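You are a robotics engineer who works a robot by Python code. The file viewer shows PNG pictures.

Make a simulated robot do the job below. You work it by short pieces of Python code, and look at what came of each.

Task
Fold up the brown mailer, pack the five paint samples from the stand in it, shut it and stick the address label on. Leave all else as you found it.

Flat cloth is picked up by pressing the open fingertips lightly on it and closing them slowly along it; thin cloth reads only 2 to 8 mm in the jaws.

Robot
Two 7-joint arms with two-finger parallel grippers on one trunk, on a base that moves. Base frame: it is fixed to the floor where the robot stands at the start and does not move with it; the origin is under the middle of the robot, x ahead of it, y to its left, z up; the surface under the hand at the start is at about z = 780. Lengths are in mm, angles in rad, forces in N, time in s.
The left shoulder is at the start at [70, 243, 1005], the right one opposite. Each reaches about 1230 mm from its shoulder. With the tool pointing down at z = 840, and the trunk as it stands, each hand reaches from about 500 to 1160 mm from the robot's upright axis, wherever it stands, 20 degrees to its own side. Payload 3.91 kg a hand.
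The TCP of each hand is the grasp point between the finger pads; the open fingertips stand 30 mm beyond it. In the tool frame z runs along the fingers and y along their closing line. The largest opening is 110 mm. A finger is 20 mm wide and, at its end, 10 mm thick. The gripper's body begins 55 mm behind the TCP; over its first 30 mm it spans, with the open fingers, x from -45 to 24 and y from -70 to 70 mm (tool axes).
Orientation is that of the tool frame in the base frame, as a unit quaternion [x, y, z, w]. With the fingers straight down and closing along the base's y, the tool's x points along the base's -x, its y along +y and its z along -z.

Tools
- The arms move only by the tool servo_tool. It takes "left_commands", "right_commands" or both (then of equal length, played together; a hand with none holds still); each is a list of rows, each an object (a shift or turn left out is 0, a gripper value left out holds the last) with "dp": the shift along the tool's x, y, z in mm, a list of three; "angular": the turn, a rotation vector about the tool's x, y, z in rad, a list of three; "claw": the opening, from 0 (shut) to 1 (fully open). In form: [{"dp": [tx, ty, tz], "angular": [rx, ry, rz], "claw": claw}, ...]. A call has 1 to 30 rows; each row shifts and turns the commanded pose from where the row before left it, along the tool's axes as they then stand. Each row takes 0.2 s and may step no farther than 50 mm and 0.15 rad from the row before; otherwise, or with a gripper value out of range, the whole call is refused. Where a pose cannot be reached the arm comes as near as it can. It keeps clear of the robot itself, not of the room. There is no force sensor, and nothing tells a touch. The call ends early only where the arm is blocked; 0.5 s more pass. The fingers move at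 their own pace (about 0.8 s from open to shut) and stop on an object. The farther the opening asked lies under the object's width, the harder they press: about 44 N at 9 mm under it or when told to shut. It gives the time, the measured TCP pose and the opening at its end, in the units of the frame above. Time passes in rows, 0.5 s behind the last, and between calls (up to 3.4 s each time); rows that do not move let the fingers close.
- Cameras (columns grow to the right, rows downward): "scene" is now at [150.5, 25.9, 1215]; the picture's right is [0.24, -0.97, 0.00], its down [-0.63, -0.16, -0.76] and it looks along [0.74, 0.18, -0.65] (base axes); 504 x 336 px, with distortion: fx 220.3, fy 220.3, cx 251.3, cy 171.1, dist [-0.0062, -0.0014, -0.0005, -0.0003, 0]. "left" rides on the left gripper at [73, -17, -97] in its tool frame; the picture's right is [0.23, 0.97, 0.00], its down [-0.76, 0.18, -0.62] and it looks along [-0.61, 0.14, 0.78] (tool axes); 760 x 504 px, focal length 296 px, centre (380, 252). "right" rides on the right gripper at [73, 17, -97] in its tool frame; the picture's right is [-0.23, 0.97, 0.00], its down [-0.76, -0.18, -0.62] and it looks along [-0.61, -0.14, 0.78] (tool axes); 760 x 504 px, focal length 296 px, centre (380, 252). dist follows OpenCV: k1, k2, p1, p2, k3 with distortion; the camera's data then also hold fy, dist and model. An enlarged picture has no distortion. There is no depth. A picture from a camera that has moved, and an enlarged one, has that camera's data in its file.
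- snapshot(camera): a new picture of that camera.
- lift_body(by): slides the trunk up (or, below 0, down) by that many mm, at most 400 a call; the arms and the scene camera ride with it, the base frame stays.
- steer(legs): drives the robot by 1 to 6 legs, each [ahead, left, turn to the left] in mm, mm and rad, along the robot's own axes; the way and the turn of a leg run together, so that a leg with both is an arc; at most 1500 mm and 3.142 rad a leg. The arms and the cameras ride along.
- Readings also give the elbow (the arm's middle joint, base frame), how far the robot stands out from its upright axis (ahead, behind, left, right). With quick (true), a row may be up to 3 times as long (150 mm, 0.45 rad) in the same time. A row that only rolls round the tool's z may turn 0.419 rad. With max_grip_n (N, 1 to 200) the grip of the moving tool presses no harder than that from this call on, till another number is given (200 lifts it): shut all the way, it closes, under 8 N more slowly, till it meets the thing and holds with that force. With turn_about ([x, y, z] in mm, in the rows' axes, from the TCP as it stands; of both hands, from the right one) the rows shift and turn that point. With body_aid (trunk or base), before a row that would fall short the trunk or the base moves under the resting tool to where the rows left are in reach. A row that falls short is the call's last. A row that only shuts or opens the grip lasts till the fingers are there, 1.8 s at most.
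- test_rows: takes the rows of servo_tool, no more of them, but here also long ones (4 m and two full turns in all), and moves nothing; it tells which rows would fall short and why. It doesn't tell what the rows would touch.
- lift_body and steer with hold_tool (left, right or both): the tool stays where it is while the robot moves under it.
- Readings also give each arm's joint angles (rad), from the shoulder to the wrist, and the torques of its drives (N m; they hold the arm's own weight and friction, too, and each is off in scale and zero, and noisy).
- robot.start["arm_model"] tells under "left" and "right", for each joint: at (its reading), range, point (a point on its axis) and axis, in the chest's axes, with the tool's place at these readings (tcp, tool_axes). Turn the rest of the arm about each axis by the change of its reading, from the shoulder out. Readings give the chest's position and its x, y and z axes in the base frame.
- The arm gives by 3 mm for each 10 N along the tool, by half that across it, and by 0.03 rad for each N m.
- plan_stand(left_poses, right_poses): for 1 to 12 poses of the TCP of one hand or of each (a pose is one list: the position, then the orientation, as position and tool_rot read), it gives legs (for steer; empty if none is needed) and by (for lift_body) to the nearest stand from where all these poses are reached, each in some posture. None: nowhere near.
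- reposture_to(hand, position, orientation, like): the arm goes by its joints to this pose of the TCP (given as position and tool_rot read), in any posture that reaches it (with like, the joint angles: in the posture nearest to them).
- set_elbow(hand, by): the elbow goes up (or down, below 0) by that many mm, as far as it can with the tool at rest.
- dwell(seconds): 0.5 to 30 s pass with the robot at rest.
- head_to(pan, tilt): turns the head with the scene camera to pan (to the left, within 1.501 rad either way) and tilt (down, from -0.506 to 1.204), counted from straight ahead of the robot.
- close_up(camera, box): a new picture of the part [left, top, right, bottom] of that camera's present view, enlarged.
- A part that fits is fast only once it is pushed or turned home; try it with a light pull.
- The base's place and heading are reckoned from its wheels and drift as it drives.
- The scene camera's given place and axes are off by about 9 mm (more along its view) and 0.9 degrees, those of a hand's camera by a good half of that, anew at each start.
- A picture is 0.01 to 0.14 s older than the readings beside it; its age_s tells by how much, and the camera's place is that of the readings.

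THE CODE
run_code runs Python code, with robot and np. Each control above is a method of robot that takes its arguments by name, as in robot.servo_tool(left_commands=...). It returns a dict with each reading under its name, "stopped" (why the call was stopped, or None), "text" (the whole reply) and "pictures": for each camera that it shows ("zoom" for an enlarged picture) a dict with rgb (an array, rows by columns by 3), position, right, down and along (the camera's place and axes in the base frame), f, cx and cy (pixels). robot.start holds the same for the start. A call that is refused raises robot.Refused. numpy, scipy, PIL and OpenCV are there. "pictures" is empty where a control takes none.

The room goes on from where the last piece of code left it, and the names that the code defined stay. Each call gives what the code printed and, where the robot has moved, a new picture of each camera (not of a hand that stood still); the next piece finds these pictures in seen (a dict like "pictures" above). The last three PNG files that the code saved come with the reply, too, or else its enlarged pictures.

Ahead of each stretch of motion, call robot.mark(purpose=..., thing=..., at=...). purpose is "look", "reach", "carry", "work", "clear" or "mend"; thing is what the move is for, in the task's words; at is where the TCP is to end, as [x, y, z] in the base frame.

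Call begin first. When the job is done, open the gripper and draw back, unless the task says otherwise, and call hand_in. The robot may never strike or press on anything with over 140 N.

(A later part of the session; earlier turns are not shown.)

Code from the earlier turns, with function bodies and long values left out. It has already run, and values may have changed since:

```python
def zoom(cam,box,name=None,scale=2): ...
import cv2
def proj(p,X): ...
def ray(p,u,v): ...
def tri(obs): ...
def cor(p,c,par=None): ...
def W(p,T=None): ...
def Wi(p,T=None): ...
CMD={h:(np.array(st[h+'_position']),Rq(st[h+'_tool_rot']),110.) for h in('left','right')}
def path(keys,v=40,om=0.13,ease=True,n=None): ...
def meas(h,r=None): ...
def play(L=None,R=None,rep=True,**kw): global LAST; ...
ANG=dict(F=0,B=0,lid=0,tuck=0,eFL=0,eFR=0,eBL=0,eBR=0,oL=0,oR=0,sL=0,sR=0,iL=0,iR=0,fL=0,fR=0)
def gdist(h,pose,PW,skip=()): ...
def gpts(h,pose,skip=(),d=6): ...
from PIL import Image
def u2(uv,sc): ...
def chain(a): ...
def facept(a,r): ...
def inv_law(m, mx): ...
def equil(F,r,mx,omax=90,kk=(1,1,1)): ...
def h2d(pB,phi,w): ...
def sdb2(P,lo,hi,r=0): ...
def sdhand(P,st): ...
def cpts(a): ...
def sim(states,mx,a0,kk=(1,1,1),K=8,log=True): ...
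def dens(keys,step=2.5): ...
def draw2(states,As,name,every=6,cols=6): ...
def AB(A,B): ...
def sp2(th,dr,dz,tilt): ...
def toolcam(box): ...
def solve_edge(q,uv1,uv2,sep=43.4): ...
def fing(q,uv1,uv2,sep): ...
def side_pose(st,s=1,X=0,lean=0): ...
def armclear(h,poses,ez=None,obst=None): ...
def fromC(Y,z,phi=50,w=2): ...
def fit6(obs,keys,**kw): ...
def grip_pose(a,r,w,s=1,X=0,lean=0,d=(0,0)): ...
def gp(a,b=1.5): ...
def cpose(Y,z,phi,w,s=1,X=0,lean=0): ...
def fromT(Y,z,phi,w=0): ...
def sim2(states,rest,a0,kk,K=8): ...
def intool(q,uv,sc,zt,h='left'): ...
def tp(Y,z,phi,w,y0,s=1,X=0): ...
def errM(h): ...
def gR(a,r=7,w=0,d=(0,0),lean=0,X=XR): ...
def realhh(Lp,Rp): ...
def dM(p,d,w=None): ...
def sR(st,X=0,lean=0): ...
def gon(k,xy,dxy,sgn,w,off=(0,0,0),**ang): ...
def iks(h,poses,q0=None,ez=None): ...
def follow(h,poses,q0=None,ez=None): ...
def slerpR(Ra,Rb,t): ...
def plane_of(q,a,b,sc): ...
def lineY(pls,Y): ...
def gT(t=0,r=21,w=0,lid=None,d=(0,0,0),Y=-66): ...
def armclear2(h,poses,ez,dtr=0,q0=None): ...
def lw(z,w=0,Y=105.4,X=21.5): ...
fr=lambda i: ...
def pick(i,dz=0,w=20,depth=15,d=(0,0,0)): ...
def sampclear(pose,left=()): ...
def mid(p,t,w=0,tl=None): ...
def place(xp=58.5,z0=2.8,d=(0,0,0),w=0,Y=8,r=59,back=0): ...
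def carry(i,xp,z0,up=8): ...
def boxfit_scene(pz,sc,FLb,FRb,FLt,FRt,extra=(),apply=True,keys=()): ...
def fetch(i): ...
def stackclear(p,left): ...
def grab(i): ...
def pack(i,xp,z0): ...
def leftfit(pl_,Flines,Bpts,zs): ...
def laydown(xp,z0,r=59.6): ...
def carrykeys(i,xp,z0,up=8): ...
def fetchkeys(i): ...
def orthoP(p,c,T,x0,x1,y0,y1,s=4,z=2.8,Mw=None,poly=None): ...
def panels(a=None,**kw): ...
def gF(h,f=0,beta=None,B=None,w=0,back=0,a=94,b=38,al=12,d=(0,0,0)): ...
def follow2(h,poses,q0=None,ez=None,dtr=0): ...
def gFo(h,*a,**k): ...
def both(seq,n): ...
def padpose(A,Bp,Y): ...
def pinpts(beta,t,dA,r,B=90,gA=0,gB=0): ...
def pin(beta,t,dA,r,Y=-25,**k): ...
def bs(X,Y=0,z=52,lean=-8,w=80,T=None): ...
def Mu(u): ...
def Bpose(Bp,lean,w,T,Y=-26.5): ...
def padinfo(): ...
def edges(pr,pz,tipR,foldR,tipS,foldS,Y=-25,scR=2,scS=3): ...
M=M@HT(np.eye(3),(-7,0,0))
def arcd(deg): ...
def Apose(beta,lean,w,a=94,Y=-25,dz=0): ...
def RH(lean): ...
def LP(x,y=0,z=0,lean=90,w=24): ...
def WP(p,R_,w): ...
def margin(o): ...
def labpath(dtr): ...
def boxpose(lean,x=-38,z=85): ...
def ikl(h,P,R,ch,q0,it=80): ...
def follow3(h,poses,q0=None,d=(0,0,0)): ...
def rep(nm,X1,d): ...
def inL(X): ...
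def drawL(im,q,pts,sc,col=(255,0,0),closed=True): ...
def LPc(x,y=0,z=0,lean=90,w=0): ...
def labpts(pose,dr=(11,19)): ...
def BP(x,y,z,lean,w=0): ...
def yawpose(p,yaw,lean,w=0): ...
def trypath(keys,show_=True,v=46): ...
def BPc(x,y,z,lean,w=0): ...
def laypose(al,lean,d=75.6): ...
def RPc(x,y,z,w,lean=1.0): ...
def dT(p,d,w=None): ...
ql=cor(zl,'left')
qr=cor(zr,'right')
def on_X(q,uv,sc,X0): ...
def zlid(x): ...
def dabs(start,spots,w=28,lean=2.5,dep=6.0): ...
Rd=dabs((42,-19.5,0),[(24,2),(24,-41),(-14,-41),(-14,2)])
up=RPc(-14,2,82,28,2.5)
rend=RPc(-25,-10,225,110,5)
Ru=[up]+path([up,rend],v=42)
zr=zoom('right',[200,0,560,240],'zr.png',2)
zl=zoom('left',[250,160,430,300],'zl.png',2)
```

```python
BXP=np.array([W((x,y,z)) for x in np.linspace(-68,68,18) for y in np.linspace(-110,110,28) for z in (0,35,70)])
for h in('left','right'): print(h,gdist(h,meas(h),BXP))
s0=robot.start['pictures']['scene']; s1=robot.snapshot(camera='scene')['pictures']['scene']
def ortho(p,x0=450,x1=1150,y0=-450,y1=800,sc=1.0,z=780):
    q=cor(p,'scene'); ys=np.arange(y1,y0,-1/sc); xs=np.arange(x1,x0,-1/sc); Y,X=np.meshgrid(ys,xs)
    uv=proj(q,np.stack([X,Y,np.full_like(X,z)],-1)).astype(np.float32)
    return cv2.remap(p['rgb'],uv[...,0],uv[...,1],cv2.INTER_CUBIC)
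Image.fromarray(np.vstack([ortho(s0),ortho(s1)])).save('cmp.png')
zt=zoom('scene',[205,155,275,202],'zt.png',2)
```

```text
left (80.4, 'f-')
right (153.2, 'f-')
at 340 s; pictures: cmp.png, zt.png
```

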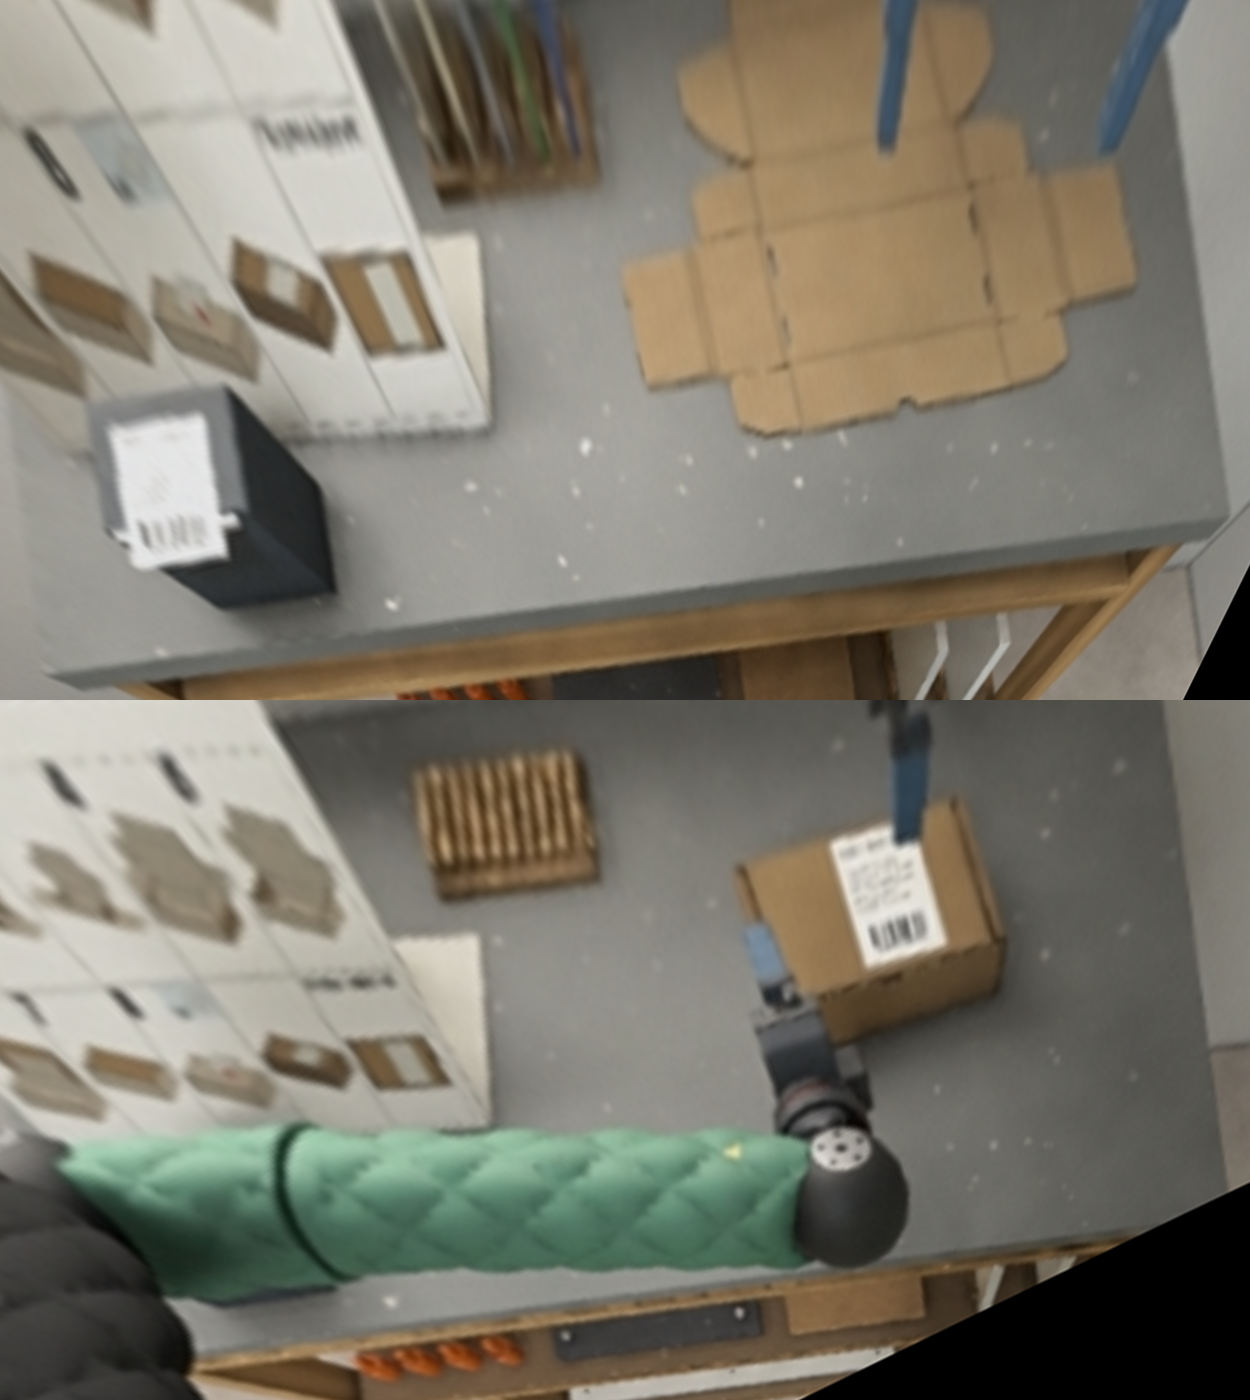

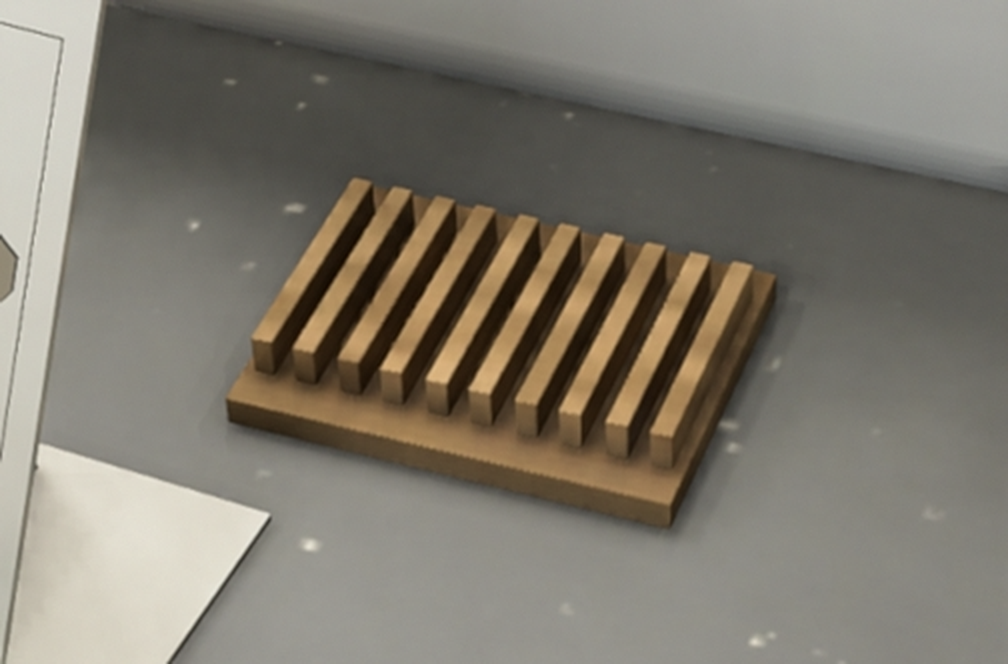

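Request:
hand_in()

```text
Handed in.
```

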